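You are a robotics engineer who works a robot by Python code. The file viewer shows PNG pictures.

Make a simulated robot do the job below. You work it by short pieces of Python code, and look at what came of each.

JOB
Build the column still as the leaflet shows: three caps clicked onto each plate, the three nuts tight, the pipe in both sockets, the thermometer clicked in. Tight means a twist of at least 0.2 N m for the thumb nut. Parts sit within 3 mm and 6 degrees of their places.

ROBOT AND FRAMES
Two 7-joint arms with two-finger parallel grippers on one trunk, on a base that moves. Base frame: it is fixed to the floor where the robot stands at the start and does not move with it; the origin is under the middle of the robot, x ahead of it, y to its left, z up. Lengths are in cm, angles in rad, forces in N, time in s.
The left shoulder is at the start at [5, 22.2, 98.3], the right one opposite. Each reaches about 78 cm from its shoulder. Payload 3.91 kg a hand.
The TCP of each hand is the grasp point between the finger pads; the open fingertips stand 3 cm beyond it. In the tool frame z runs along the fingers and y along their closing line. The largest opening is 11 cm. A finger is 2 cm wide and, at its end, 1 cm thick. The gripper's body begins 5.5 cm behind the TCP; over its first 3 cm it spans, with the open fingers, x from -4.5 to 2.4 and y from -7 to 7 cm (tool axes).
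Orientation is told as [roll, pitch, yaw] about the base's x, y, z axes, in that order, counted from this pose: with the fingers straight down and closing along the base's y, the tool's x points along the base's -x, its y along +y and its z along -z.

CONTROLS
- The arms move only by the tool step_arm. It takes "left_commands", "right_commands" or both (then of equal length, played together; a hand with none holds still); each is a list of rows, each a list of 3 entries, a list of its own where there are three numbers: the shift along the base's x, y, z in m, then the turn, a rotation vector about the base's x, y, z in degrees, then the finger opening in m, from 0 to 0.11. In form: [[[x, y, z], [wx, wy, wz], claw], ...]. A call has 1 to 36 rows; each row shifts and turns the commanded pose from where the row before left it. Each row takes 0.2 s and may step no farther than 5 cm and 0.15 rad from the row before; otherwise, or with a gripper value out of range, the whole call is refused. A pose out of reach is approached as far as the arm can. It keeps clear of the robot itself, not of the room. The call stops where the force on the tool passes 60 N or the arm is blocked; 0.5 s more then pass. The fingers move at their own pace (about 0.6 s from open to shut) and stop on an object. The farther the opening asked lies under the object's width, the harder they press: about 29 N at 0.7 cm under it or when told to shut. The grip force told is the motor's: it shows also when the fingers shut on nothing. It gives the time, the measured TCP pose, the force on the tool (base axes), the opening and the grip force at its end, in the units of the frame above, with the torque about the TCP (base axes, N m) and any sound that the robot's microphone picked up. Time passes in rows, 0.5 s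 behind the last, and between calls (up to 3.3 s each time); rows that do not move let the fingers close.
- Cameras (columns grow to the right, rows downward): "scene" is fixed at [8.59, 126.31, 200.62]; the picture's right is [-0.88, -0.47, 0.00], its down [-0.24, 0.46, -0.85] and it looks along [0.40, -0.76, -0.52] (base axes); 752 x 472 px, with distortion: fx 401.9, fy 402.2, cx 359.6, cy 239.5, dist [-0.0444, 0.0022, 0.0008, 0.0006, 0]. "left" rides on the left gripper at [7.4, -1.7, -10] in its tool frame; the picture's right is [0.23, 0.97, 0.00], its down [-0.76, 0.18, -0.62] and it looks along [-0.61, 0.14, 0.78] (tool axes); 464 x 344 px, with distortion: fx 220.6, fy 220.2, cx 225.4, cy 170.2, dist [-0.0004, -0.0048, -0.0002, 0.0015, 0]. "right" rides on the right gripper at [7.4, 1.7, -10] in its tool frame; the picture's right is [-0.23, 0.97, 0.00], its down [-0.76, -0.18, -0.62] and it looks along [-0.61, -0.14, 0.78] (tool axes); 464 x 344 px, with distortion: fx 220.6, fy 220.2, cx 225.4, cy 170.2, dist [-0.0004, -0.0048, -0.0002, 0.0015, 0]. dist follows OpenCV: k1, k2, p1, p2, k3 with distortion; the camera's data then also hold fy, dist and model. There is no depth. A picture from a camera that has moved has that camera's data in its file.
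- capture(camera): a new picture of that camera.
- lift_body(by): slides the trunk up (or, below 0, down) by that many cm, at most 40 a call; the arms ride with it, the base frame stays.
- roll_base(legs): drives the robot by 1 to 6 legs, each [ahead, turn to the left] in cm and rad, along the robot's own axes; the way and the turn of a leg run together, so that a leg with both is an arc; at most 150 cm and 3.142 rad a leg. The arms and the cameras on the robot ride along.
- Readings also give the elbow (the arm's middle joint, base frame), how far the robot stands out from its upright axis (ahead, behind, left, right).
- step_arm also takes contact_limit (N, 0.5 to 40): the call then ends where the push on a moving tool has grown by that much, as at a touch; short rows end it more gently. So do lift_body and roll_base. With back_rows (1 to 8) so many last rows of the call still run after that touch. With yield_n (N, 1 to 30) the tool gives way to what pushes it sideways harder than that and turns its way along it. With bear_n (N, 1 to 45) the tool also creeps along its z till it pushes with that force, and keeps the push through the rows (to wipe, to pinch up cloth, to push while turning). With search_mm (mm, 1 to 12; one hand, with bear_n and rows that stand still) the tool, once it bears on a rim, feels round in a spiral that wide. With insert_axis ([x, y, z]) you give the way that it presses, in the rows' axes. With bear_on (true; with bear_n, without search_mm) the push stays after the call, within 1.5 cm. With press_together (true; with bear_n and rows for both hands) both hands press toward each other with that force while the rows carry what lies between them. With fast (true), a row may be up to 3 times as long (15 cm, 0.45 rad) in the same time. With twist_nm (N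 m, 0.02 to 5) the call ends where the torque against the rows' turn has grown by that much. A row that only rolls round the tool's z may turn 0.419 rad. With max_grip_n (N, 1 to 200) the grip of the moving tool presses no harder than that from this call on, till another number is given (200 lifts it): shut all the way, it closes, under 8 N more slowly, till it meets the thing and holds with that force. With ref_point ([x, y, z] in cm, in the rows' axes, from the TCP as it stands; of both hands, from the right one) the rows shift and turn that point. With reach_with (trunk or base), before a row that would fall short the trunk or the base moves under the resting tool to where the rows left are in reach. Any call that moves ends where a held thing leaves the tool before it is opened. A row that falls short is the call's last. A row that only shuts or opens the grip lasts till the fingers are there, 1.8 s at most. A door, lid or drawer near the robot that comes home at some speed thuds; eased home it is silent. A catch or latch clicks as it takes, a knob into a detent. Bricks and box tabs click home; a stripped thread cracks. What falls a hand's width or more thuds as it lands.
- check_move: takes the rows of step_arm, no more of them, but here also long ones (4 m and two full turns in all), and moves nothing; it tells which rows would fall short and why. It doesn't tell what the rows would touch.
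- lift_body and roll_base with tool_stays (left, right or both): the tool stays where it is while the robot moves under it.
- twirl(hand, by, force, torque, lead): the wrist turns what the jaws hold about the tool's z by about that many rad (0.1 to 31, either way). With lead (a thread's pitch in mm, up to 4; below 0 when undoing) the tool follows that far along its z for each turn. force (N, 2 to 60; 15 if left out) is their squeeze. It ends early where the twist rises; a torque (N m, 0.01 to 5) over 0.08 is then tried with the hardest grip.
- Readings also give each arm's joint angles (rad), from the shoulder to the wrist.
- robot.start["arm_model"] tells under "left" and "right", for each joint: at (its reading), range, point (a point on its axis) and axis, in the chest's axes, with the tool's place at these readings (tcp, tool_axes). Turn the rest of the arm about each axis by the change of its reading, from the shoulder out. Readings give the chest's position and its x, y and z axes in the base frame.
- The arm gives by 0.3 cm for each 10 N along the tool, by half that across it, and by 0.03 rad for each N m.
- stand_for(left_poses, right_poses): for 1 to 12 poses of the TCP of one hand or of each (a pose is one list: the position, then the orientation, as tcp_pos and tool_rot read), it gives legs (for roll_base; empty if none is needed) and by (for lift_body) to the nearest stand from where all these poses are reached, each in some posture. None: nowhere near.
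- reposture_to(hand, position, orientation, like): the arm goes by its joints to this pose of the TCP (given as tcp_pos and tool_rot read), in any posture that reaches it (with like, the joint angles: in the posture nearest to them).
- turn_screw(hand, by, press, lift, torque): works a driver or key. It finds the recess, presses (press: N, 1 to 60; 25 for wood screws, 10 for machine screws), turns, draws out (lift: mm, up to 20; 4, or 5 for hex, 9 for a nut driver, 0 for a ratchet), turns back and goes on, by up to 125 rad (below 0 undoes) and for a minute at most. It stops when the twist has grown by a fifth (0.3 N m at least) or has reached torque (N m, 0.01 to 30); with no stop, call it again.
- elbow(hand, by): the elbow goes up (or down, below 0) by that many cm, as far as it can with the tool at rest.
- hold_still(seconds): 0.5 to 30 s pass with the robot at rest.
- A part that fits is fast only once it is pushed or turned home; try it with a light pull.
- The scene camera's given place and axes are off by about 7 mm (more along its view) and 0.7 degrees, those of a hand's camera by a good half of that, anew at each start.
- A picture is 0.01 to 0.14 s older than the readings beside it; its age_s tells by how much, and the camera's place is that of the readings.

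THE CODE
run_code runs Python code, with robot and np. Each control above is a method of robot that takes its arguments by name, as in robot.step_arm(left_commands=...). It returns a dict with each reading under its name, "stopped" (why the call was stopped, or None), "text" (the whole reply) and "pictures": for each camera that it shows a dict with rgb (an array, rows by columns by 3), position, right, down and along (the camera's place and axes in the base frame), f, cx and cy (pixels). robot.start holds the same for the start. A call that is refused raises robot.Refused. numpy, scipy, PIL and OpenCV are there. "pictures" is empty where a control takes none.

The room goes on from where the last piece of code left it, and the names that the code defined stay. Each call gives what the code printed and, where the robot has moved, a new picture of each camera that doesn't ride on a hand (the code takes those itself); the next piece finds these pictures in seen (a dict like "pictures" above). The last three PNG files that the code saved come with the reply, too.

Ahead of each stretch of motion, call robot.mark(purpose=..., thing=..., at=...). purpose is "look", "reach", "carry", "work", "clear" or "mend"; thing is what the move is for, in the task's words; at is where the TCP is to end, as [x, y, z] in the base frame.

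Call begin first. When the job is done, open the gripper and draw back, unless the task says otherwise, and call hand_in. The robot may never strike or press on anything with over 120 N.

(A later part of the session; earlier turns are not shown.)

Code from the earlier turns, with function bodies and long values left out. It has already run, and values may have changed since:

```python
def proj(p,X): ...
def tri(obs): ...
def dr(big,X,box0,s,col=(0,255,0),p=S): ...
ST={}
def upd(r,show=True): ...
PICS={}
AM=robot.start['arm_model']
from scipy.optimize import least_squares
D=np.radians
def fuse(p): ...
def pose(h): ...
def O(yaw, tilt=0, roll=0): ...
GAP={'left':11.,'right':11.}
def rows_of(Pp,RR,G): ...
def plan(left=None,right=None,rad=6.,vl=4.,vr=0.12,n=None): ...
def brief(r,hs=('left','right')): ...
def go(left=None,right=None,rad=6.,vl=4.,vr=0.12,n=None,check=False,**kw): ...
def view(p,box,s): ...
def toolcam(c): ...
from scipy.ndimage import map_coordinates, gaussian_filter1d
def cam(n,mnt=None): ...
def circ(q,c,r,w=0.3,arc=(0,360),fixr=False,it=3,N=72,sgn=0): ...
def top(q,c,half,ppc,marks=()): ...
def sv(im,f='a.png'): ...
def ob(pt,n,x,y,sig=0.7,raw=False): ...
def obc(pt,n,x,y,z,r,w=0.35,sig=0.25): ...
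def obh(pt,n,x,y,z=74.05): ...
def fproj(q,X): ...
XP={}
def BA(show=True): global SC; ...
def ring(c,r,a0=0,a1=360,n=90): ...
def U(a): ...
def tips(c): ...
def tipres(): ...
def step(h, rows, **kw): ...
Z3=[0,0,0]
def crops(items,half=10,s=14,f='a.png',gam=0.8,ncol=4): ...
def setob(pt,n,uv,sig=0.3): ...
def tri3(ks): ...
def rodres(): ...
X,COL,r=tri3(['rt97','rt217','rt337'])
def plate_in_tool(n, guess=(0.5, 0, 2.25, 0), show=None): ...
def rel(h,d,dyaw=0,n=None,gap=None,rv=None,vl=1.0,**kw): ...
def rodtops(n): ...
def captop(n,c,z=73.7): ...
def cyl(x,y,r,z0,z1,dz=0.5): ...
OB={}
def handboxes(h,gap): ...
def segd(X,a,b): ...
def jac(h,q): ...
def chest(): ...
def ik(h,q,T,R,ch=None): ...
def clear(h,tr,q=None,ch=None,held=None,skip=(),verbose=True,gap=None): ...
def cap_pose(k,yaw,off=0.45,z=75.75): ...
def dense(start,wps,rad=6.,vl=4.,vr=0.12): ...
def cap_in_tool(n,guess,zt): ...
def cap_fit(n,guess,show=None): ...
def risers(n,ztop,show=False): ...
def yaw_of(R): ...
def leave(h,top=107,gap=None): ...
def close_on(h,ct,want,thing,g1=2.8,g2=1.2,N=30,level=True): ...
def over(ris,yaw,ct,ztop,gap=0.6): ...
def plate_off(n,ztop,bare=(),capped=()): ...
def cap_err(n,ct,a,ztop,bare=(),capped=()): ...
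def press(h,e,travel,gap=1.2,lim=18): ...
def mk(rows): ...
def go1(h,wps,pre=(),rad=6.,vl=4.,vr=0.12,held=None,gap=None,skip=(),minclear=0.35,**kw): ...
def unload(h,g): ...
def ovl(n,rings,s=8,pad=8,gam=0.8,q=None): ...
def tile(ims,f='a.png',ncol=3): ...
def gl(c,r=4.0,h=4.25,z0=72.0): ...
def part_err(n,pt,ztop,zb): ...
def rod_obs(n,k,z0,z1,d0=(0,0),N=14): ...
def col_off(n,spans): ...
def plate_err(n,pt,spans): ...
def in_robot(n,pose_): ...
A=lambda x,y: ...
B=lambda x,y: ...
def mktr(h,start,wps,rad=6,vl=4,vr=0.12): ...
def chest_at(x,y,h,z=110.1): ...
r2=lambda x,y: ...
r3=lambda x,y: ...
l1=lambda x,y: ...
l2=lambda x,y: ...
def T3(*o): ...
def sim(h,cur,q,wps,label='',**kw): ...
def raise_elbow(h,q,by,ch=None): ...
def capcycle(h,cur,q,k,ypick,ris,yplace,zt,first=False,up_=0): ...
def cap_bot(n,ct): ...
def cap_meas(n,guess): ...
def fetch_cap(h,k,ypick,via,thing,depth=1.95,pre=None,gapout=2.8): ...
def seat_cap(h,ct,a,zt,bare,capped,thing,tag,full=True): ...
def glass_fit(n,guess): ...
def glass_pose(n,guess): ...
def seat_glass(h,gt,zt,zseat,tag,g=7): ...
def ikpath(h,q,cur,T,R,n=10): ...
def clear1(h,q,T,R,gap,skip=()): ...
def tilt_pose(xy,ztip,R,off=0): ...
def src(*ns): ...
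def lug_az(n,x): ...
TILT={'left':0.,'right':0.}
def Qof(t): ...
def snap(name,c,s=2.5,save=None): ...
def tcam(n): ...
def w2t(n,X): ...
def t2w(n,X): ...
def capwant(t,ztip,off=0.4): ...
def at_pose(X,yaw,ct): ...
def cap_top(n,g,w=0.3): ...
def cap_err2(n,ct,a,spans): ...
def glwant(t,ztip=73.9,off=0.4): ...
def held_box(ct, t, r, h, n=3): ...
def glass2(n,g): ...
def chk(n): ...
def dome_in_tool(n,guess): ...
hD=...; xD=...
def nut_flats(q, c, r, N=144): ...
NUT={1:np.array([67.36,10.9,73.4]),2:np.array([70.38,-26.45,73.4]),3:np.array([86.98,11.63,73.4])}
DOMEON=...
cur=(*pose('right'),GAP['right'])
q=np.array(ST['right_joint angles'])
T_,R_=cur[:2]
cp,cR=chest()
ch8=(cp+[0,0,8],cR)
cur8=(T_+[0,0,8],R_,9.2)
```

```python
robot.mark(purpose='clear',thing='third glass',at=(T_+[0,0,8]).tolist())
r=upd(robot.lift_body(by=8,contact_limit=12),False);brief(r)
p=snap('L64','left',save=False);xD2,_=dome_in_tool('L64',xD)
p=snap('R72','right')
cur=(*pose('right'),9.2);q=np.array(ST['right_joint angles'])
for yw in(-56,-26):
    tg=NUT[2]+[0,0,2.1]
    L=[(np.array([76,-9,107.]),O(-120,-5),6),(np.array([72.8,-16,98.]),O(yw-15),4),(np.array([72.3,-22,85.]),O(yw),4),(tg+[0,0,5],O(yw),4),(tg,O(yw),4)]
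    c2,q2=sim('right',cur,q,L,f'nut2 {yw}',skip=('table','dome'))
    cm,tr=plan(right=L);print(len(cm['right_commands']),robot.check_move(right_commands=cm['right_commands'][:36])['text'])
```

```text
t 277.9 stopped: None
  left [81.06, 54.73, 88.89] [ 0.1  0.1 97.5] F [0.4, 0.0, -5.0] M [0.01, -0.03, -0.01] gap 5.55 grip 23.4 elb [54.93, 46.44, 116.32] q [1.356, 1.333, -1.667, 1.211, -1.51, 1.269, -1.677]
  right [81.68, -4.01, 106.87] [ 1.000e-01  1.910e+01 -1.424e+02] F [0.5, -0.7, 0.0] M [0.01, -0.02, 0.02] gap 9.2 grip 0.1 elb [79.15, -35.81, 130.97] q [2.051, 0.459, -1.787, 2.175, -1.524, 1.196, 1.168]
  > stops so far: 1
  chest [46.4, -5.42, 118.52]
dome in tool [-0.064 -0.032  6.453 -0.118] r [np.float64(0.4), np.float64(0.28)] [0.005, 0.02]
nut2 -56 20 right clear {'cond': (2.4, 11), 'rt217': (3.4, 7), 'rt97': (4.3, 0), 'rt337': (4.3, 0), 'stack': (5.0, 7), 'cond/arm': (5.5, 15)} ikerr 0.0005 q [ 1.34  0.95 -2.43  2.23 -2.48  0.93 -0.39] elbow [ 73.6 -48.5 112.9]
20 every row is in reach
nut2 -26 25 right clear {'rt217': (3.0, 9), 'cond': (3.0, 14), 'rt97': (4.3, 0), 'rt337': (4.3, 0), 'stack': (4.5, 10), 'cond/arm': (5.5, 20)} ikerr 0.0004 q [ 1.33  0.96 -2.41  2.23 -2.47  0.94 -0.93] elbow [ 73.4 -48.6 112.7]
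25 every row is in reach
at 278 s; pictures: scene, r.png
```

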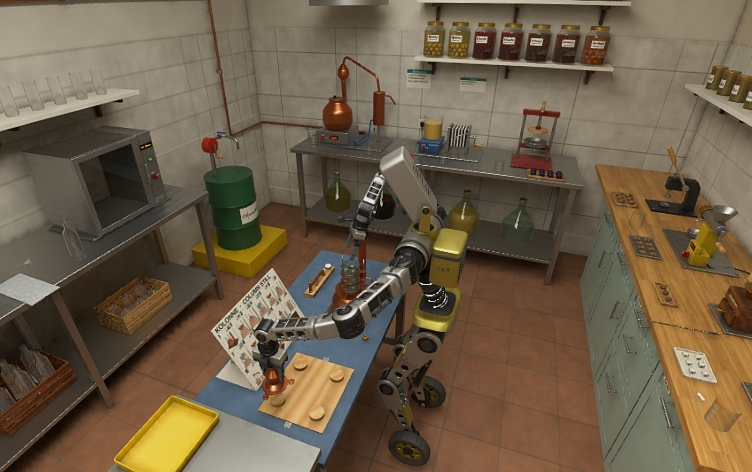

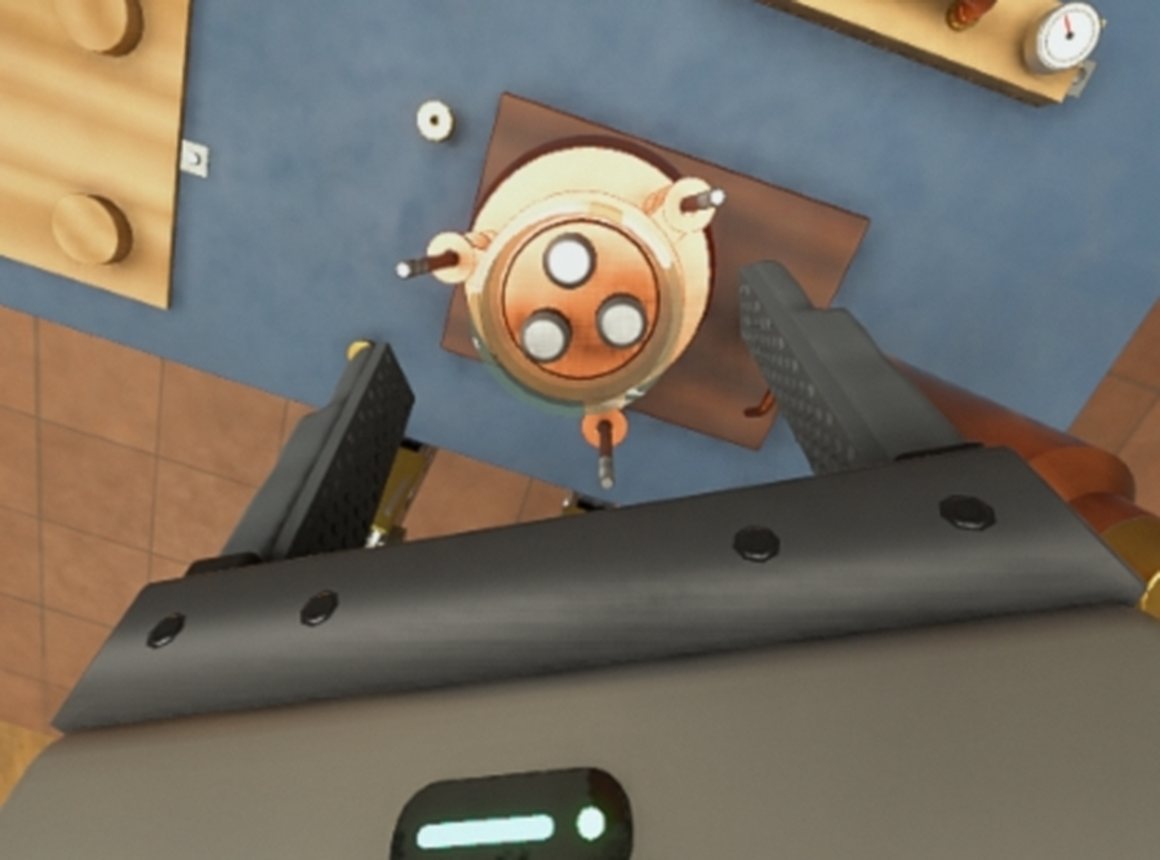

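```python
yw=-56;tg=NUT[2]+[0,0,2.15]
L=[(np.array([76,-9,107.]),O(-120,-5),6),(np.array([72.8,-16,98.]),O(yw-15),4.4),(np.array([72.3,-22,85.]),O(yw),4.4),(tg+[0,0,5],O(yw),4.4),(tg,O(yw),4.4)]
robot.mark(purpose='reach',thing='thumb nut',at=tg.tolist())
r=go1('right',L,skip=('table','dome'));TILT['right']=0
def nut_meas(n,g,fix=None):
    q=tcam(n);f=circ(q,g,1.28,0.35);f=circ(q,f[0],f[1],0.12);hh=circ(q,f[0],0.33,0.15,sgn=1);fl=nut_flats(q,f[0],f[1])
    print(' nut',f[0].round(3),'r',round(f[1],3),round(f[2],3),'hole',hh[0].round(3),round(hh[1],3),round(hh[2],3),'flats',np.round(fl,3));return f[0],f[1],hh[0],fl[0]
p=snap('Rn2a','right');m=nut_meas('Rn2a',w2t('Rn2a',NUT[2]));print(t2w('Rn2a',m[0]))
```

```text
right clear {'cond': (2.4, 11), 'rt217': (3.4, 7), 'rt97': (4.3, 0), 'rt337': (4.3, 0), 'stack': (5.0, 7), 'cond/arm': (5.5, 15)} ikerr 0.0005 q [ 1.34  0.95 -2.43  2.24 -2.47  0.94 -0.39] elbow [ 73.6 -48.5 112.9]
t 282.4 stopped: None
  right [70.4, -26.55, 75.6] [ -0.2   0.2 -56.1] F [0.1, 0.3, 0.5] M [-0.01, 0.0, -0.01] gap 4.36 grip 0.1 elb [70.26, -50.59, 110.69] q [1.141, 1.052, -2.18, 2.236, -2.457, 1.03, -0.539]
  > right joints allow a turn about the tool's z of: [3.84, -2.618]
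  > stops so far: 1
  chest [46.4, -5.41, 118.57]
 nut [0.027 0.041 2.224] r 1.285 0.013 hole [0.023 0.052 2.224] 0.356 0.015 flats [2.9447e+01 1.6000e-02 1.2870e+00]
[ 70.43149438 -26.4753984   73.3997694 ]
at 282 s; pictures: scene, r.png
```

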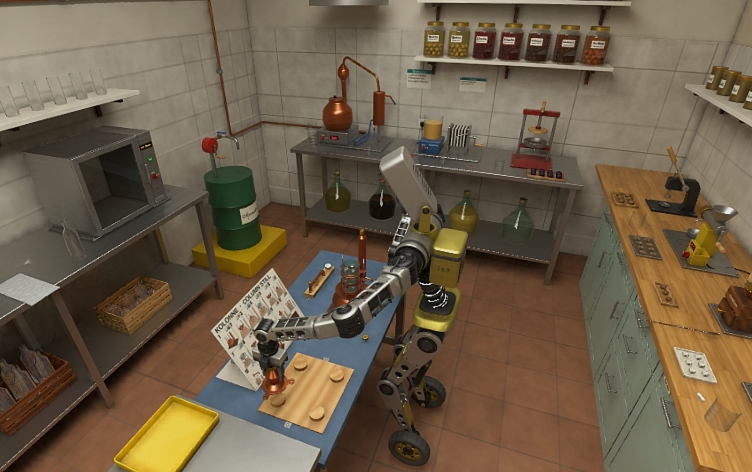

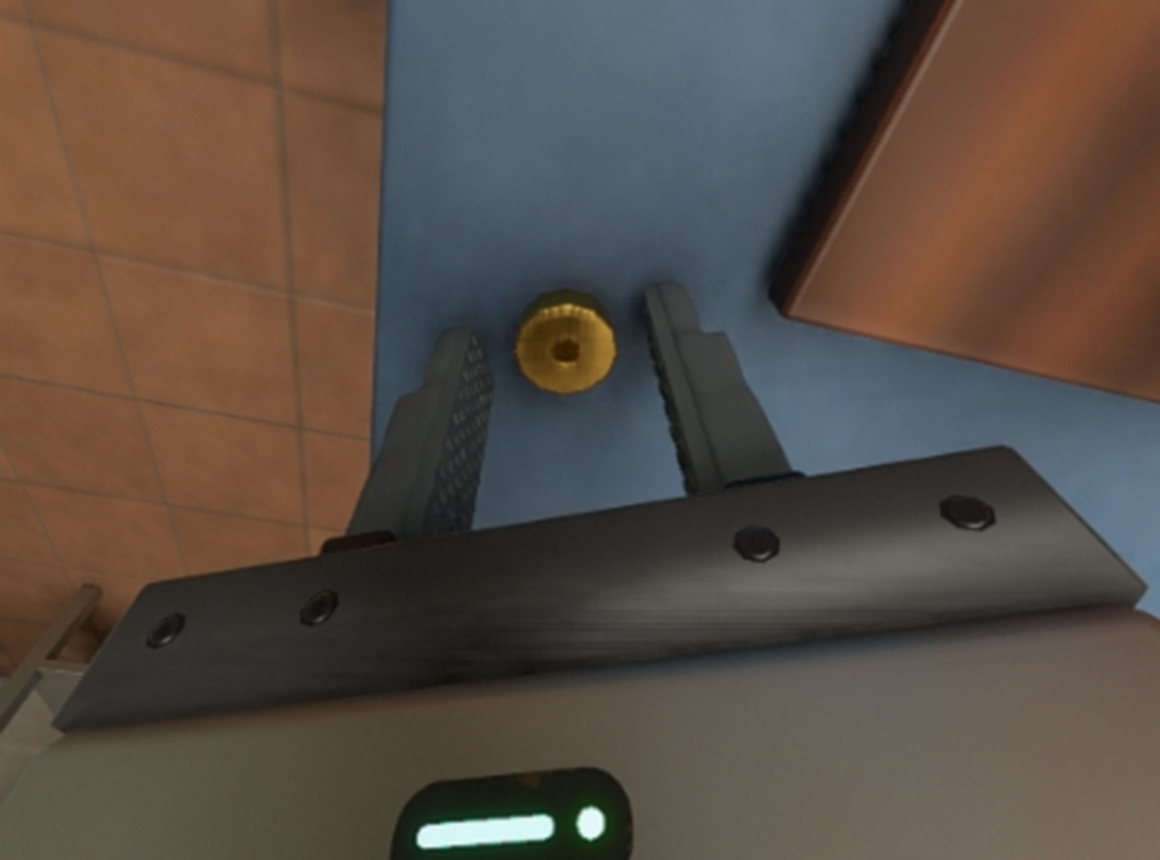

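```python
T_,R_=pose('right');d=R_@(m[0]-[0,0,2.07])
step('right',[(d,Z3,3.4),(Z3,Z3,1.6),(Z3,Z3,1.6)],max_grip_n=30)
p=snap('Rn2b','right',save=False);m2=nut_meas('Rn2b',w2t('Rn2b',NUT[2]))
T_,R_=pose('left');yw=yaw_of(R_)+97.5-lug_az('L63',xD);print('yaw',yw)
tg=at_pose(np.r_[COL[:2],100.23+0.4+2.5],yw,xD[:3])
DBOX=[[[-6.9,-1.2,6.3],[4.6,1.2,7.2]],[[-4,-4.6,6.3],[4,4.6,7.2]],[[1.9,-6.4,6.3],[4.2,6.4,6.8]]]
OB.pop('dome',None)
W=[(np.array([80,45,100.]),O(yw),4.7),(np.array([80,14,111.]),O(yw),4.7),(np.r_[tg[:2],111.],O(yw),4.7),(tg,O(yw),4.7)]
sim('left',(T_,R_,5.6),np.array(ST['left_joint angles']),W,held=DBOX,gap=5.6,skip=('table',));print(tg)
```

```text
t 283.3 stopped: None
  right [70.26, -26.45, 75.36] [ -0.3   0.1 -56.1] F [-0.6, -0.6, 2.5] M [0.0, 0.03, 0.0] gap 2.43 grip 25.6 elb [70.56, -50.63, 110.93] q [1.138, 1.047, -2.178, 2.231, -2.457, 1.03, -0.539]
  > left_mean force: [0.08, -0.42, -5.13]
  > right_mean force: [-0.34, -1.37, 2.99]
  > right joints allow a turn about the tool's z of: [3.84, -2.618]
  > stops so far: 1
  chest [46.38, -5.41, 118.57]
 nut [ 0.134 -0.005  2.029] r 1.278 0.02 hole [ 0.139 -0.     2.029] 0.363 0.013 flats [10.805  0.022  1.276]
yaw 97.56211136956054
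 20 left clear {'rt97': (1.8, 19), 'rt217': (1.8, 19), 'rt337': (1.8, 19), 'stack': (4.0, 19)} ikerr 0.0001 q [ 1.82  0.22 -1.5   1.76 -1.31  1.64  0.02] elbow [ 77.   24.7 125.9]
[ 82.2427918   -3.58760518 109.50266148]
at 283 s; pictures: scene
```

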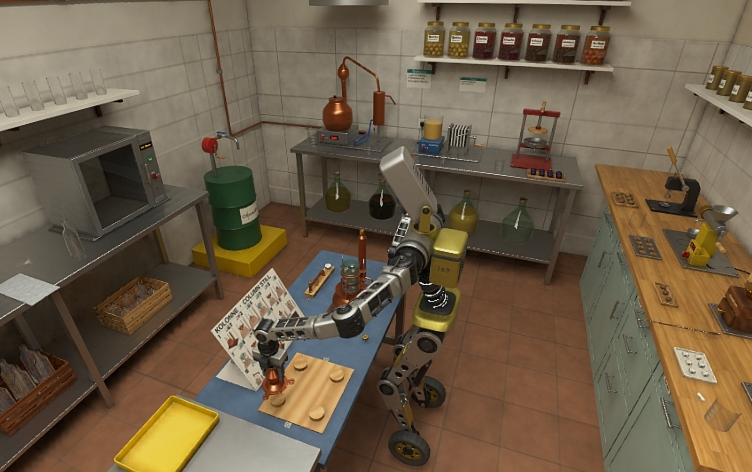

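```python
robot.mark(purpose='carry',thing='dome',at=[float(tg[0]),float(tg[1]),105.15])
r=go1('left',W,held=DBOX,gap=5.6,skip=('table',))
p=snap('L65','left');xD2,_=dome_in_tool('L65',xD)
q=cam('L65');im=view(q,(120,10,340,130),5).copy()
for k in('rt217','rt337'):
    dr(im,np.array([np.r_[XP[k][:2],z] for z in np.linspace(94,100.23,20)]),(120,10),5,p=q)
tile([im,view(PICS['Rn2a'],(190,100,265,175),8),view(PICS['Rn2b'],(190,100,265,175),8)],'a.png',ncol=2)
```

```text
left clear {'rt97': (1.8, 19), 'rt217': (1.8, 19), 'rt337': (1.8, 19), 'stack': (4.0, 19)} ikerr 0.0001 q [ 1.82  0.22 -1.5   1.76 -1.31  1.64  0.02] elbow [ 77.   24.7 125.9]
t 287.7 stopped: None
  left [82.29, -3.78, 109.49] [ 0.1 -0.1 97.5] F [-0.6, 0.1, -5.7] M [0.0, 0.0, -0.05] gap 5.55 grip 23.7 elb [77.22, 24.41, 125.06] q [1.785, 0.215, -1.464, 1.758, -1.335, 1.681, 0.021]
  > left joints allow a turn about the tool's z of: [2.967, -3.665]
  > stops so far: 1
  chest [46.39, -5.44, 118.52]
dome in tool [-0.057 -0.027  6.361  0.179] r [np.float64(0.39), np.float64(0.38)] [0.007, 0.005]
at 288 s; pictures: scene, l.png
```

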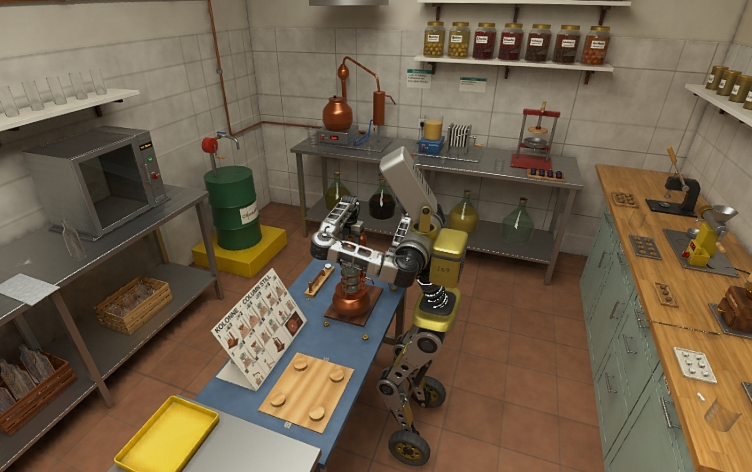

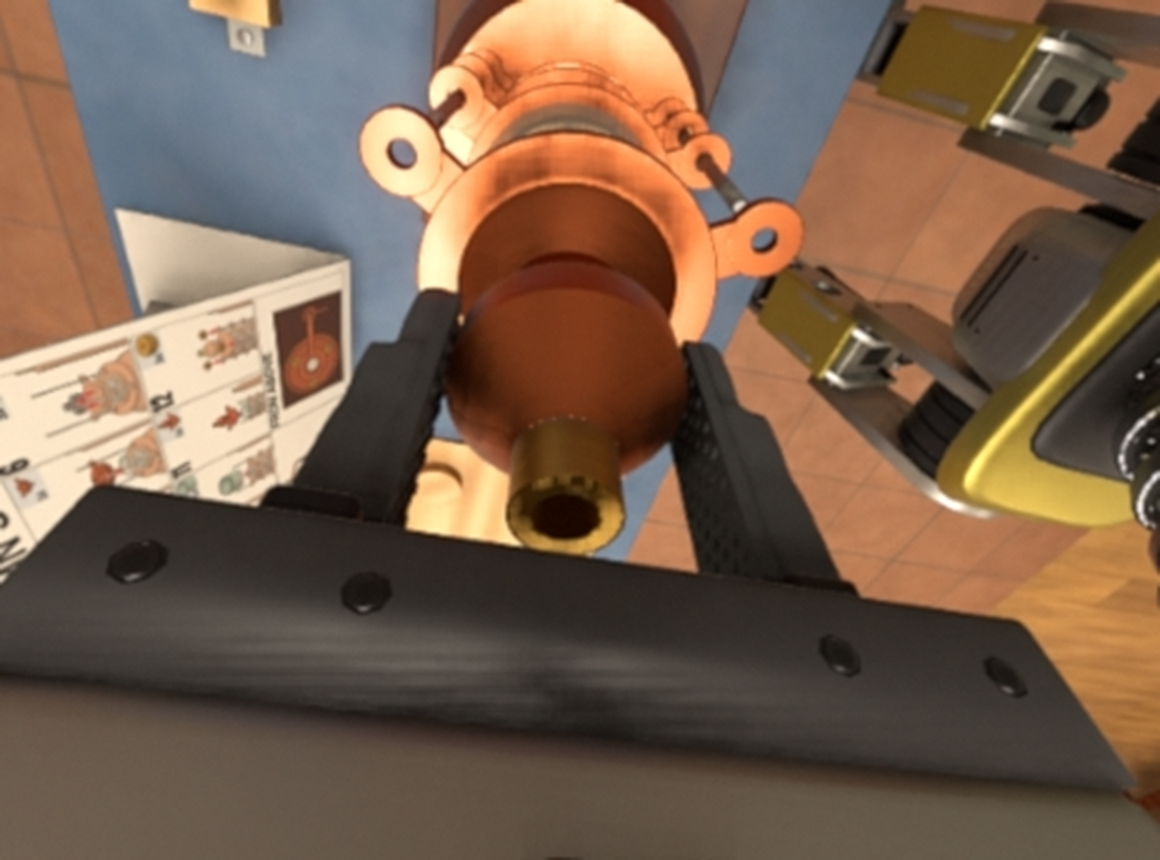

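```python
sv(im,'a.png');tile([view(PICS['Rn2a'],(190,100,265,175),8),view(PICS['Rn2b'],(190,100,265,175),8)],'b.png',ncol=2)
xD=(xD+xD2)/2
e,zt=plate_err('L65',xD,{'rt217':(95.5,99.8),'rt337':(95,98)});print(lug_az('L65',xD))
```

```text
rods [(np.float64(0.09), np.float64(0.0), 14), (np.float64(-0.06), np.float64(0.0), 14)] shift [ 0.008 -0.104]
 plate err [-0.039 -0.039] top z 103.16
97.27988225991075
at 288 s; pictures: a.png, b.png
```

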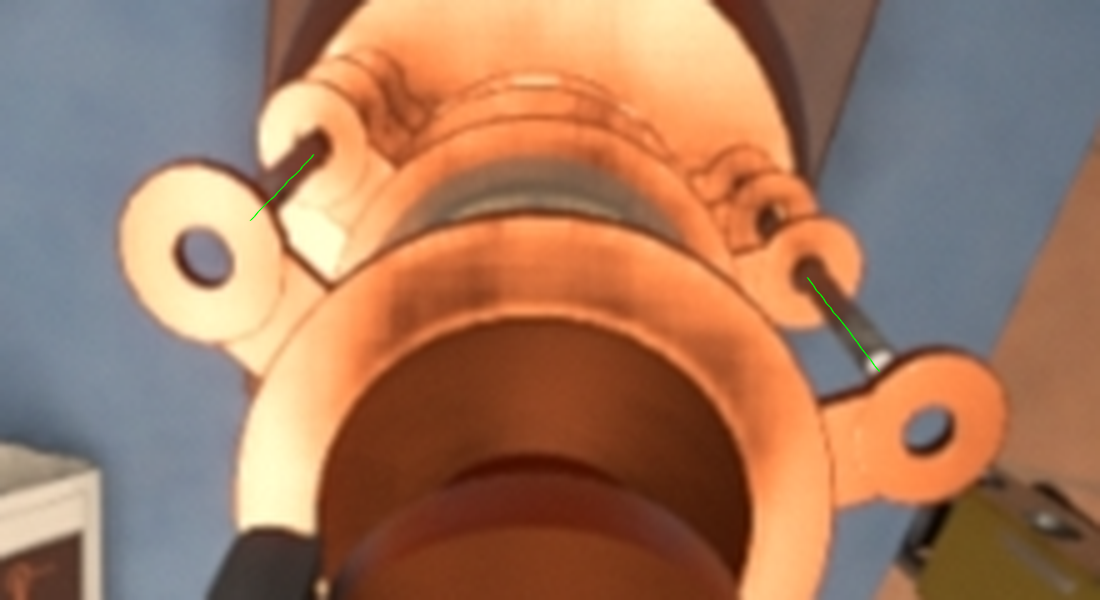

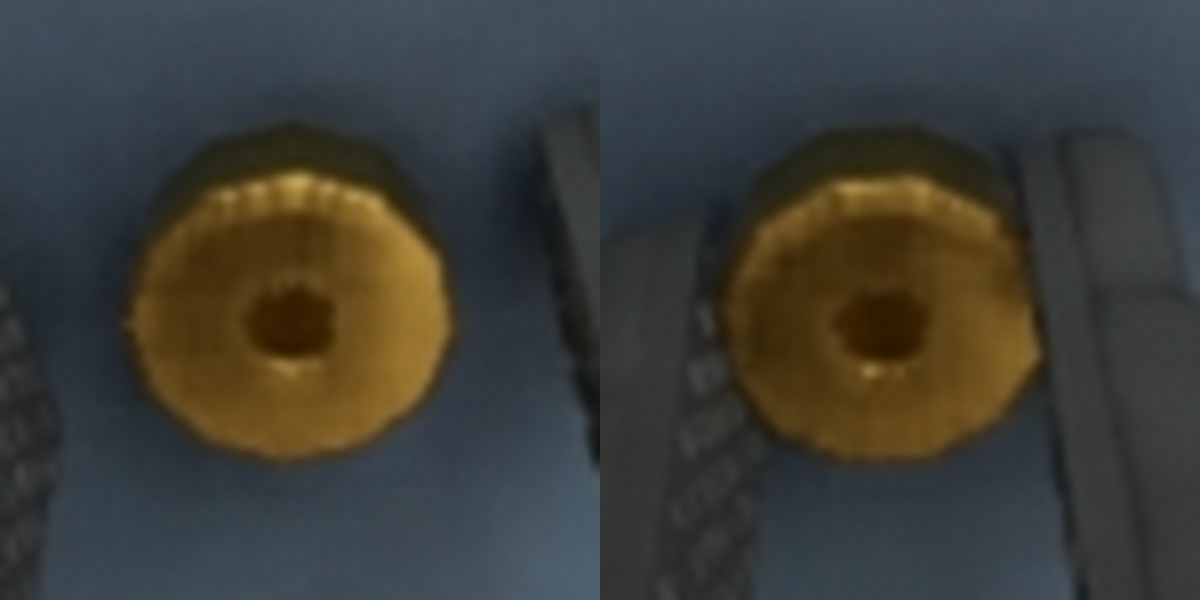

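```python
rel('left',[e[0]*0.5,e[1]*0.5,-(zt-0.4-100.23-0.45)],dyaw=0.15,vl=0.8)
p=snap('L66','left',save=False);print(lug_az('L66',xD))
e,zt=plate_err('L66',xD,{'rt217':(95,97.8),'rt337':(94.8,96.3)})
if np.linalg.norm(e)<0.2:
    r=step('left',[([e[0]*0.8,e[1]*0.8,-0.15],Z3,4.7)]+[([0,0,-0.25],Z3,4.7)]*5,contact_limit=5)
    p=snap('L67','left');xD2,h2=dome_in_tool('L67',xD);print(t2w('L67',xD[:3]))
    f=rodtops('L67');R_=PICS['L67']['R'];e2=(R_@np.r_[(f.mean(0)-hD.mean(0))[:2],0])[:2];print('err by tips',e2)
```

```text
t 288.9 stopped: None
  left [82.28, -3.61, 107.39] [ 0.1 -0.1 97.5] F [0.2, -0.2, -4.7] M [0.03, 0.01, 0.03] gap 5.55 grip 23.9 elb [77.84, 24.75, 123.72] q [1.751, 0.216, -1.496, 1.778, -1.375, 1.646, 0.03]
  > left joints allow a turn about the tool's z of: [2.967, -3.665]
  > stops so far: 1
  chest [46.39, -5.45, 118.52]
97.26947164145128
 rods [(np.float64(-0.04), np.float64(0.0), 14), (np.float64(0.04), np.float64(0.0), 14)] shift [-0.016  0.052]
 plate err [-0.044  0.064] top z 101.0
t 290.4 stopped: None
  left [82.21, -3.63, 106.07] [ 0.1 -0.1 97.5] F [0.2, -0.5, -4.4] M [-0.01, -0.01, -0.03] gap 5.55 grip 23.6 elb [77.7, 24.99, 123.24] q [1.728, 0.223, -1.515, 1.794, -1.401, 1.625, 0.033]
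  > left joints allow a turn about the tool's z of: [2.967, -3.665]
  > stops so far: 1
  chest [46.39, -5.45, 118.52]
dome in tool [-0.056 -0.019  6.327  0.171] r [np.float64(0.38), np.float64(0.39)] [0.01, 0.008]
[82.29764972 -3.49419965 99.68220015]
rod tops in tool [[2.997, 5.182, 5.835], [2.978, -5.223, 5.832]] mid [ 2.987 -0.021  5.833] yaw -0.1
err by tips [ 0.00094969 -0.04880276]
at 290 s; pictures: scene, l.png
```

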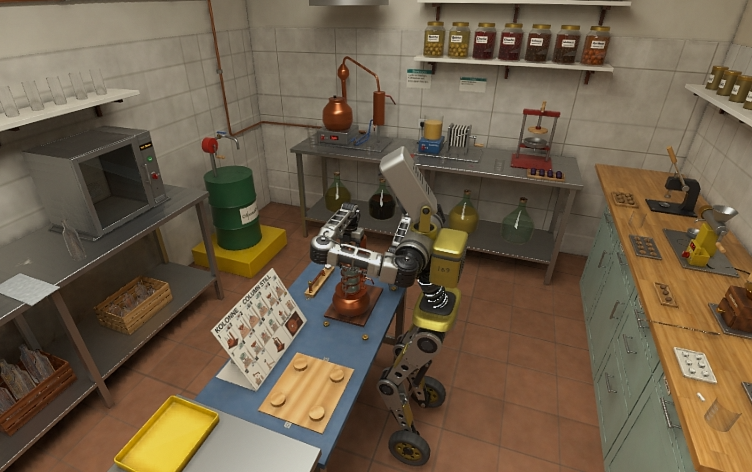

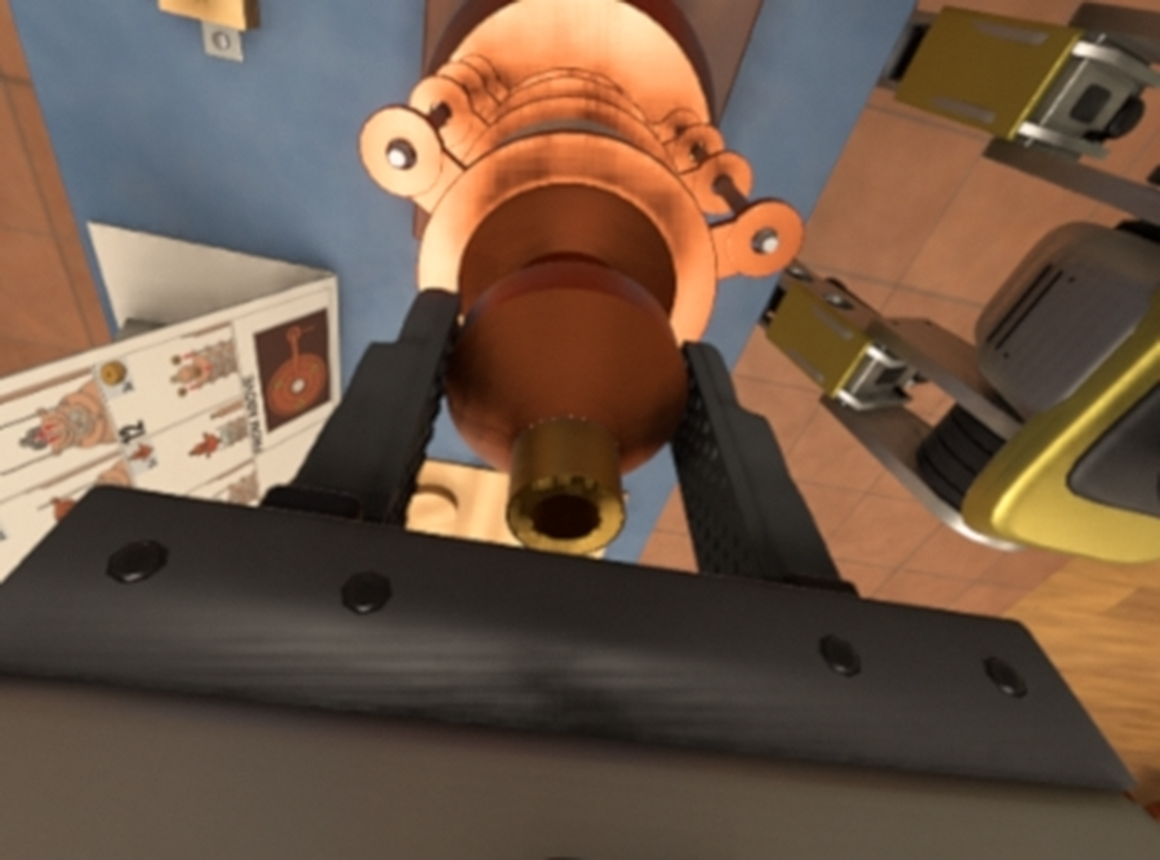

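```python
r=step('left',[([0,-0.02,-0.15],Z3,4.7)]+[([0,0,-0.15],Z3,4.7)]*9,contact_limit=8)
p=snap('L68','left',save=False);xD2,h2=dome_in_tool('L68',xD);f=rodtops('L68');stick=xD[2]-f[:,2].mean();print('rods stand out by',stick,t2w('L68',xD[:3]))
if stick>1.35:
    robot.mark(purpose='clear',thing='dome',at=pose('left')[0].tolist())
    step('left',[(Z3,Z3,7),(Z3,Z3,7)])
    p=snap('L69','left');xD2,h2=dome_in_tool('L69',xD);f=rodtops('L69');print('rods stand out by',xD2[2]-f[:,2].mean(),t2w('L69',xD2[:3]))
    q=tcam('L69');s_=circ(q,np.r_[xD[:2],xD[2]-9.2],1.05,0.25,arc=(-110,110));si=circ(q,s_[0],0.63,0.15);print('socket',s_[0],s_[1],si[0],si[1],t2w('L69',si[0]))
    print('rod tops world',t2w('L69',f))
```

```text
t 293.0 stopped: stopped in row 10 (left hand): the force on the tool changed by as much as was asked; the commanded pose now lies on the row's line, as far along as the tool got
  left [82.22, -3.66, 105.03] [ 0.   0.1 97.3] F [-0.5, 0.3, -3.3] M [0.03, 0.04, 0.0] gap 5.55 grip 23.7 elb [77.6, 25.18, 122.88] q [1.71, 0.229, -1.538, 1.808, -1.424, 1.597, 0.037]
  > left joints allow a turn about the tool's z of: [2.967, -2.967]
  > stops so far: 1
  > stopped in row 10 (left hand): the force on the tool changed by as much as was asked; the commanded pose now lies on the row's line, as far along as the tool got
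  chest [46.46, -5.58, 118.79]
dome in tool [-0.033 -0.032  6.267  0.146] r [np.float64(0.4), np.float64(0.4)] [0.009, 0.015]
rod tops in tool [[2.998, 5.101, 4.87], [2.969, -5.304, 4.869]] mid [ 2.983 -0.101  4.87 ] yaw -0.16
rods stand out by 1.497293371242038 [82.2724953  -3.51538025 98.65583736]
t 293.7 stopped: None
  left [82.16, -3.63, 105.07] [ 0.   0.1 97.3] F [-0.1, -0.6, 0.0] M [-0.01, -0.02, 0.0] gap 6.99 grip 0.1 elb [77.41, 24.99, 122.93] q [1.71, 0.225, -1.539, 1.805, -1.424, 1.597, 0.037]
  > left_mean force: [-0.12, 0.13, -0.95]
  > right_mean force: [0.09, 0.42, -0.04]
  > left joints allow a turn about the tool's z of: [2.967, -2.967]
  > stops so far: 1
  chest [46.45, -5.59, 118.8]
dome in tool [-0.128 -0.009  6.339  0.06 ] r [np.float64(0.4), np.float64(0.39)] [0.013, 0.011]
rod tops in tool [[2.901, 5.145, 4.873], [2.871, -5.26, 4.875]] mid [ 2.886 -0.058  4.874] yaw -0.16
rods stand out by 1.4645531775173746 [82.18874383 -3.49350642 98.70787109]
socket [-0.06239472  0.00324944 -2.83305178] 1.052920001093884 [-0.07637529  0.0390925  -2.83305178] 0.6246231731468299 [ 82.14116696  -3.51917068 107.87961129]
rod tops world [[ 77.45977197  -7.14559466 100.18276862]
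 [ 87.7765561   -5.79814336 100.18314597]]
at 294 s; pictures: scene, l.png
```

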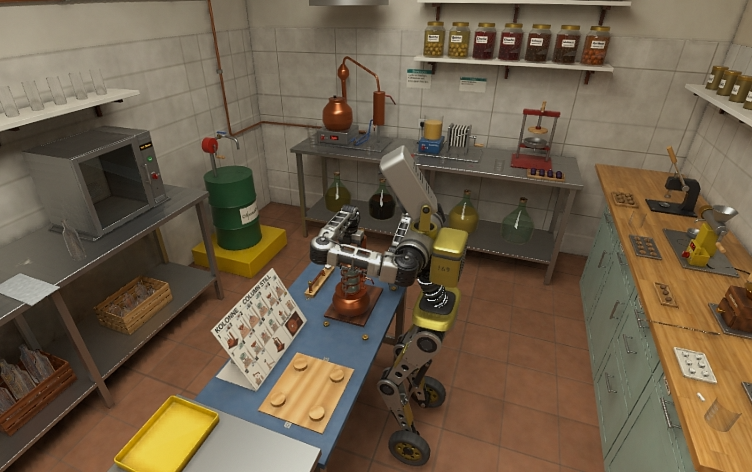

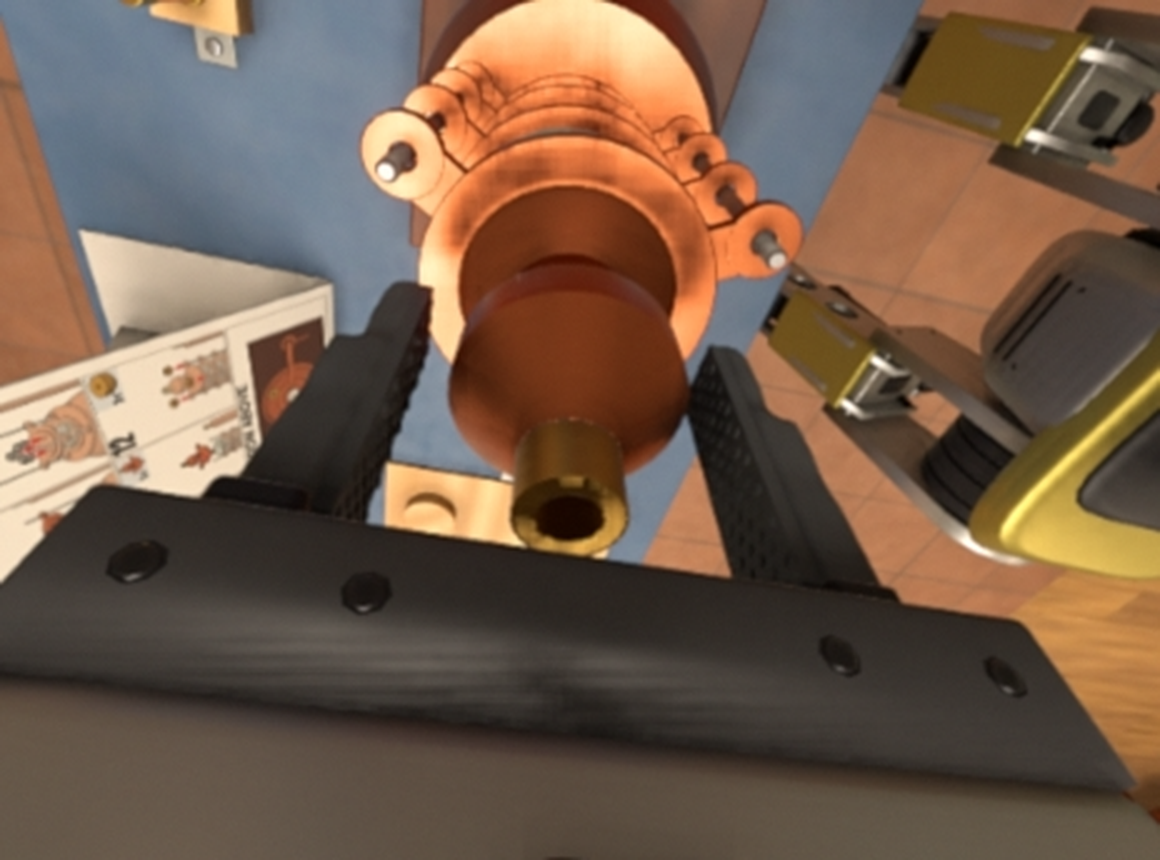

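```python
OB['domeon']=DOMEON;ZF=98.74
cur=(*pose('left'),7);q=np.array(ST['left_joint angles']);T_,R_=cur[:2]
for yw in(108.6,138.6):
    tg=NUT[3]+[0,0,2.1]
    L=[(T_+[0,0,4.5],R_,7),(T_+[0.5,3,8],O(100),7),(np.array([86,13,108.]),O(yw-10),5),(tg+[0,1.2,18],O(yw),4.4),(tg+[0,0,6],O(yw),4.4),(tg,O(yw),4.4)]
    c2,q2=sim('left',cur,q,L,f'nut3 {yw}',skip=('table',))
    rod=XP['rt97'][:2];pl=np.r_[rod,100.23+1.45+2.1+1.0]
    Lp=[(tg+[0,0,6],O(yw),2.5),(tg+[0,1.2,20],O(yw),2.5),(np.r_[rod+[2,4],107.5],O(140),2.5),(np.r_[rod,107.],O(142.5),2.5),(pl,O(142.5),2.5)]
    c3,q3=sim('left',c2,q2,Lp,'  carry',skip=('table',),held=[[-1.3,-1.3,2],[1.3,1.3,3.6]])
cur=(*pose('right'),2.5);q=np.array(ST['right_joint angles']);T_,R_=cur[:2];rod=XP['rt337'][:2];pl=np.r_[rod,100.23+1.45+2.1+1.0]
for nm,Lp in(('front',[(T_+[0,0,5],R_,2.5),(np.array([72.3,-22,86.]),O(-50),2.5),(np.array([73.5,-17,100.]),O(-40),2.5),(np.array([78,-12,113.]),O(-20),2.5),(np.r_[rod+[-1,-1],113.],O(10),2.5),(pl,O(22.5),2.5)]),
             ('back',[(T_+[0,0,5],R_,2.5),(np.array([78,-33,90.]),O(-56),2.5),(np.array([95,-28,104.]),O(-45),2.5),(np.array([96,-12,108.]),O(-10),2.5),(np.r_[rod,107.5],O(22.5),2.5),(pl,O(22.5),2.5)])):
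    c3,q3=sim('right',cur,q,Lp,nm,skip=('table',),held=[[-1.3,-1.3,2],[1.3,1.3,3.6]])
```

```text
nut3 108.6 17 left clear {'domeon': (0.6, 1), 'boiler': (1.7, 16), 'rt217': (2.4, 0), 'rt337': (2.4, 0), 'stack': (3.7, 0), 'rt97': (4.6, 16), 'stack/arm': (5.1, 16), 'rt97/arm': (5.9, 15)} ikerr 0.0001 q [ 1.15  0.52 -1.81  1.51 -1.94  1.13 -0.23] elbow [ 72.   32.6 107.5]
  carry 14 left clear {'rt97': (0.6, 13), 'domeon': (0.7, 13), 'boiler': (1.7, 1), 'stack': (2.8, 13), 'stack/arm': (5.1, 0), 'rt97/arm': (5.9, 0)} ikerr 0.0001 q [ 1.68  0.44 -1.52  1.96 -1.44  1.62  0.78] elbow [ 75.5  30.6 122. ]
nut3 138.6 18 left clear {'boiler': (0.1, 17), 'domeon': (0.6, 1), 'rt217': (2.4, 0), 'rt337': (2.4, 0), 'stack': (3.0, 16), 'rt97': (3.8, 16), 'stack/arm': (5.1, 17), 'rt97/arm': (5.9, 16)} ikerr 0.0001 q [ 1.18  0.51 -1.85  1.51 -1.92  1.1   0.31] elbow [ 72.3  32.5 108.1]
  carry 13 left clear {'boiler': (0.1, 0), 'rt97': (0.6, 12), 'domeon': (0.7, 12), 'stack': (2.8, 12), 'stack/arm': (5.1, 0), 'rt97/arm': (5.9, 0)} ikerr 0.0001 q [ 1.71  0.44 -1.55  1.96 -1.42  1.59  0.77] elbow [ 75.4  30.6 122.8]
front 20 right clear {'rt337': (0.6, 19), 'domeon': (0.7, 18), 'cond': (2.4, 8), 'stack': (2.8, 19), 'rt217': (5.0, 7), 'cond/arm': (5.6, 5)} ikerr 0.0027 q [ 1.83  0.4  -1.72  1.75 -1.34  1.48 -2.1 ] elbow [ 81.9 -34.  125.8]
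back 24 right clear {'cond': (0.2, 9), 'rt337': (0.6, 23), 'domeon': (0.7, 23), 'stack': (2.8, 23)} ikerr 0.0002 q [ 1.79  0.4  -1.66  1.75 -1.38  1.53 -2.09] elbow [ 82.1 -34.1 124.6]
at 294 s; pictures: none, as the robot has not moved
```

```python
T_,R_=pose('left');yw=108.6;tg=NUT[3]+[0,0,2.1]
L=[(T_+[0,0,4.5],R_,7),(T_+[0.5,3,8],O(100),7),(np.array([86,13,108.]),O(yw-5),5),(tg+[0.3,1.5,18],O(yw),4.4),(tg+[0,0.3,6],O(yw),4.4),(tg,O(yw),4.4)]
robot.mark(purpose='reach',thing='thumb nut',at=tg.tolist())
r=go1('left',L,skip=('table',))
p=snap('Ln3a','left');m3=nut_meas('Ln3a',w2t('Ln3a',NUT[3]));print(t2w('Ln3a',m3[0]))
```

```text
left clear {'domeon': (0.6, 1), 'boiler': (1.7, 16), 'rt217': (2.4, 0), 'rt337': (2.4, 0), 'stack': (3.7, 0), 'rt97': (4.6, 16), 'stack/arm': (5.1, 16), 'rt97/arm': (5.9, 16)} ikerr 0.0001 q [ 1.16  0.52 -1.81  1.51 -1.94  1.13 -0.22] elbow [ 72.   32.6 107.6]
t 297.6 stopped: None
  left [87.07, 11.44, 75.5] [ 1.000e-01 -3.000e-01  1.087e+02] F [0.7, 0.6, 0.6] M [-0.01, 0.0, 0.01] gap 4.39 grip 0.2 elb [71.88, 32.3, 107.36] q [1.152, 0.504, -1.805, 1.503, -1.943, 1.138, -0.222]
  > left joints allow a turn about the tool's z of: [2.793, -3.84]
  > stops so far: 1
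  chest [46.3, -5.44, 118.85]
 nut [-0.072  0.075  2.076] r 1.282 0.009 hole [-0.081  0.077  2.076] 0.349 0.01 flats [0.438 0.018 1.282]
[86.98208312 11.61509687 73.39990885]
at 298 s; pictures: scene, l.png
```

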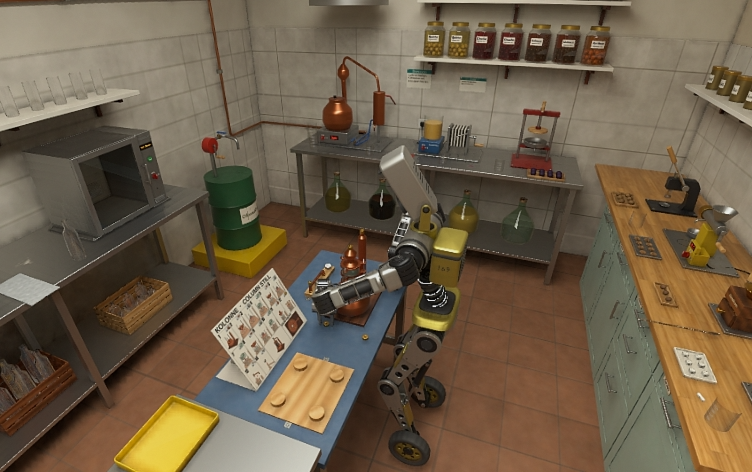

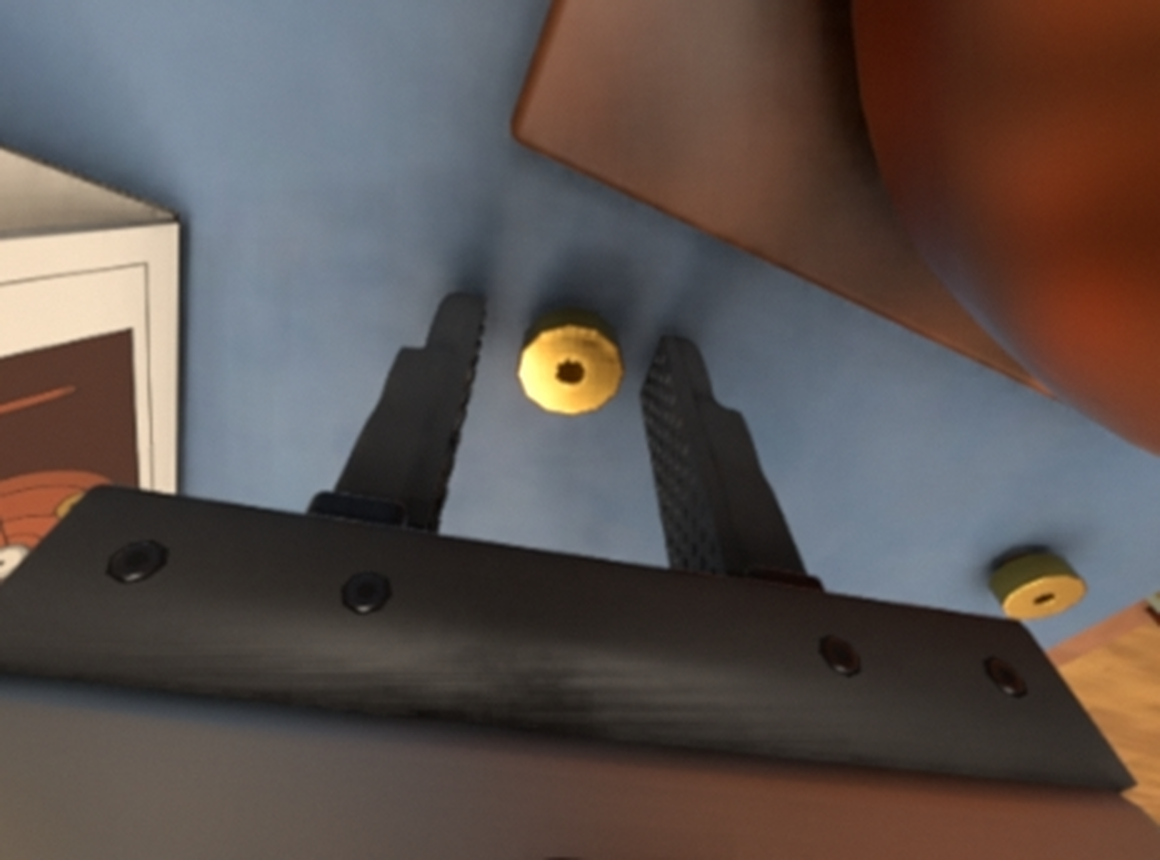

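```python
T_,R_=pose('left');d=R_@((m3[0]-[0,0,2.07])*0.7)
step('left',[(d,Z3,3.4),(Z3,Z3,1.6),(Z3,Z3,1.6)],max_grip_n=30)
p=snap('Ln3b','left',save=False);m3=nut_meas('Ln3b',w2t('Ln3b',NUT[3]))
NH=1.45;NBOX=[[-1.3,-1.3,2],[1.4,1.3,3.6]]
T_,R_=pose('right');rod=XP['rt337'][:2];nt2=np.r_[(m2[0]+m2[2])[:2]/2,2.05];pl=at_pose(np.r_[rod,100.23+NH+3.3],21,nt2)
Lp=[(T_+[0,0,5],R_,1.6),(np.array([72.4,-21,86.]),O(-50),1.6),(np.array([73.3,-14.8,99.]),O(-40),1.6),(np.array([76,-12.5,107.]),O(-25),1.6),(np.array([86,-11,108.]),O(0),1.6),(pl,O(21),1.6)]
sim('right',(T_,R_,2.5),np.array(ST['right_joint angles']),Lp,skip=('table',),held=NBOX,gap=2.5,)
cm,tr=plan(right=Lp,rad=4);clear('right',tr['right'],skip=('table',),held=NBOX,gap=2.5);print(len(cm['right_commands']),robot.check_move(right_commands=cm['right_commands'][:36])['text'],pl)
```

```text
t 298.7 stopped: None
  left [86.95, 11.56, 75.62] [ 1.000e-01 -3.000e-01  1.086e+02] F [-0.9, -0.9, -0.4] M [-0.01, -0.02, 0.0] gap 2.44 grip 24.5 elb [71.92, 32.37, 107.37] q [1.152, 0.51, -1.805, 1.508, -1.944, 1.138, -0.22]
  > left_mean force: [-0.12, 0.32, -0.23]
  > right_mean force: [0.24, 0.61, 0.07]
  > left joints allow a turn about the tool's z of: [2.793, -3.84]
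  > stops so far: 1
  chest [46.31, -5.43, 118.85]
 nut [ 0.004 -0.02   2.165] r 1.29 0.013 hole [-0.008 -0.028  2.165] 0.351 0.01 flats [9.936 0.017 1.287]
 19 right clear {'domeon': (1.0, 17), 'cond': (2.3, 13), 'rt337': (2.9, 18), 'rt217': (3.2, 7), 'stack': (5.1, 18), 'cond/arm': (5.4, 5)} ikerr 0.0002 q [ 1.74  0.4  -1.54  1.73 -1.4   1.64 -2.07] elbow [ 82.2 -34.  123.8]
right clear {'domeon': (1.0, 17), 'cond': (2.2, 13), 'rt337': (2.9, 18), 'rt217': (3.2, 7), 'stack': (5.1, 18), 'cond/arm': (5.3, 5)} ikerr 0.0002 q [ 1.74  0.4  -1.54  1.73 -1.4   1.64 -2.07] elbow [ 82.2 -34.  123.7]
19 every row is in reach [ 87.94026711  -5.7685237  107.03      ]
at 299 s; pictures: scene
```

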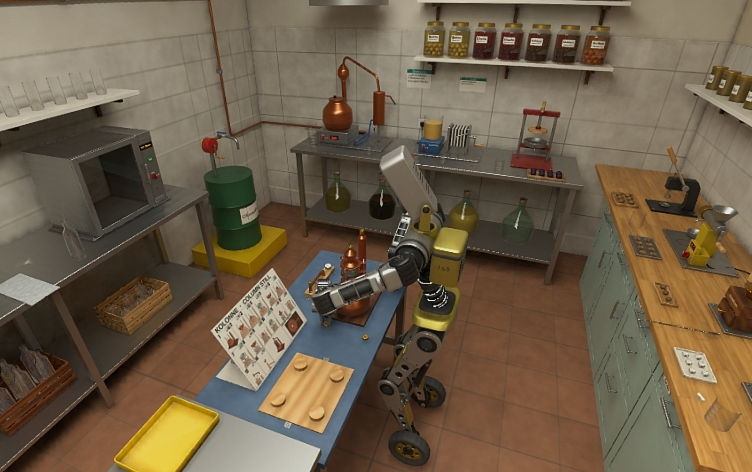

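```python
Lp=[(T_+[0,0,5],R_,1.6),(np.array([72.4,-21,86.]),O(-50),1.6),(np.array([73.3,-14.8,99.]),O(-40),1.6),(np.array([76,-12.5,108.]),O(-25),1.6),(np.array([87.5,-11.2,109.]),O(0),1.6),(pl+[0.4,-0.6,0.8],O(19),1.6),(pl,O(21),1.6)]
robot.mark(purpose='carry',thing='thumb nut',at=(pl-[0,0,3.4]).tolist())
r=go1('right',Lp,rad=4,skip=('table',),held=NBOX,gap=2.5)
p=snap('R73','right');mm=nut_meas('R73',nt2)
q=cam('R73');box=(150,60,310,200);im=view(q,box,6).copy()
dr(im,ring(XP['rt337'],0.2),box[:2],6,p=q);dr(im,ring(np.r_[rod,ZF],1.09),box[:2],6,p=q);sv(im,'b.png')
```

```text
right clear {'domeon': (1.1, 18), 'cond': (2.0, 13), 'rt337': (2.9, 18), 'rt217': (3.2, 7), 'stack': (5.1, 18), 'cond/arm': (5.3, 5)} ikerr 0.0001 q [ 1.74  0.4  -1.54  1.73 -1.4   1.64 -2.07] elbow [ 82.2 -34.  123.6]
t 302.9 stopped: None
  right [88.1, -5.69, 106.95] [-0.2  0.1 20.9] F [-0.6, -0.6, 0.2] M [-0.01, -0.03, -0.01] gap 2.43 grip 25.6 elb [82.48, -33.77, 123.47] q [1.717, 0.4, -1.52, 1.731, -1.421, 1.658, -2.063]
  > right joints allow a turn about the tool's z of: [5.585, -0.873]
  > stops so far: 1
  chest [46.41, -5.43, 119.0]
 nut [ 0.074 -0.021  2.05 ] r 1.307 0.028 hole [ 0.079 -0.003  2.05 ] 0.329 0.007 flats [10.459  0.017  1.302]
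at 303 s; pictures: scene, r.png, b.png
```

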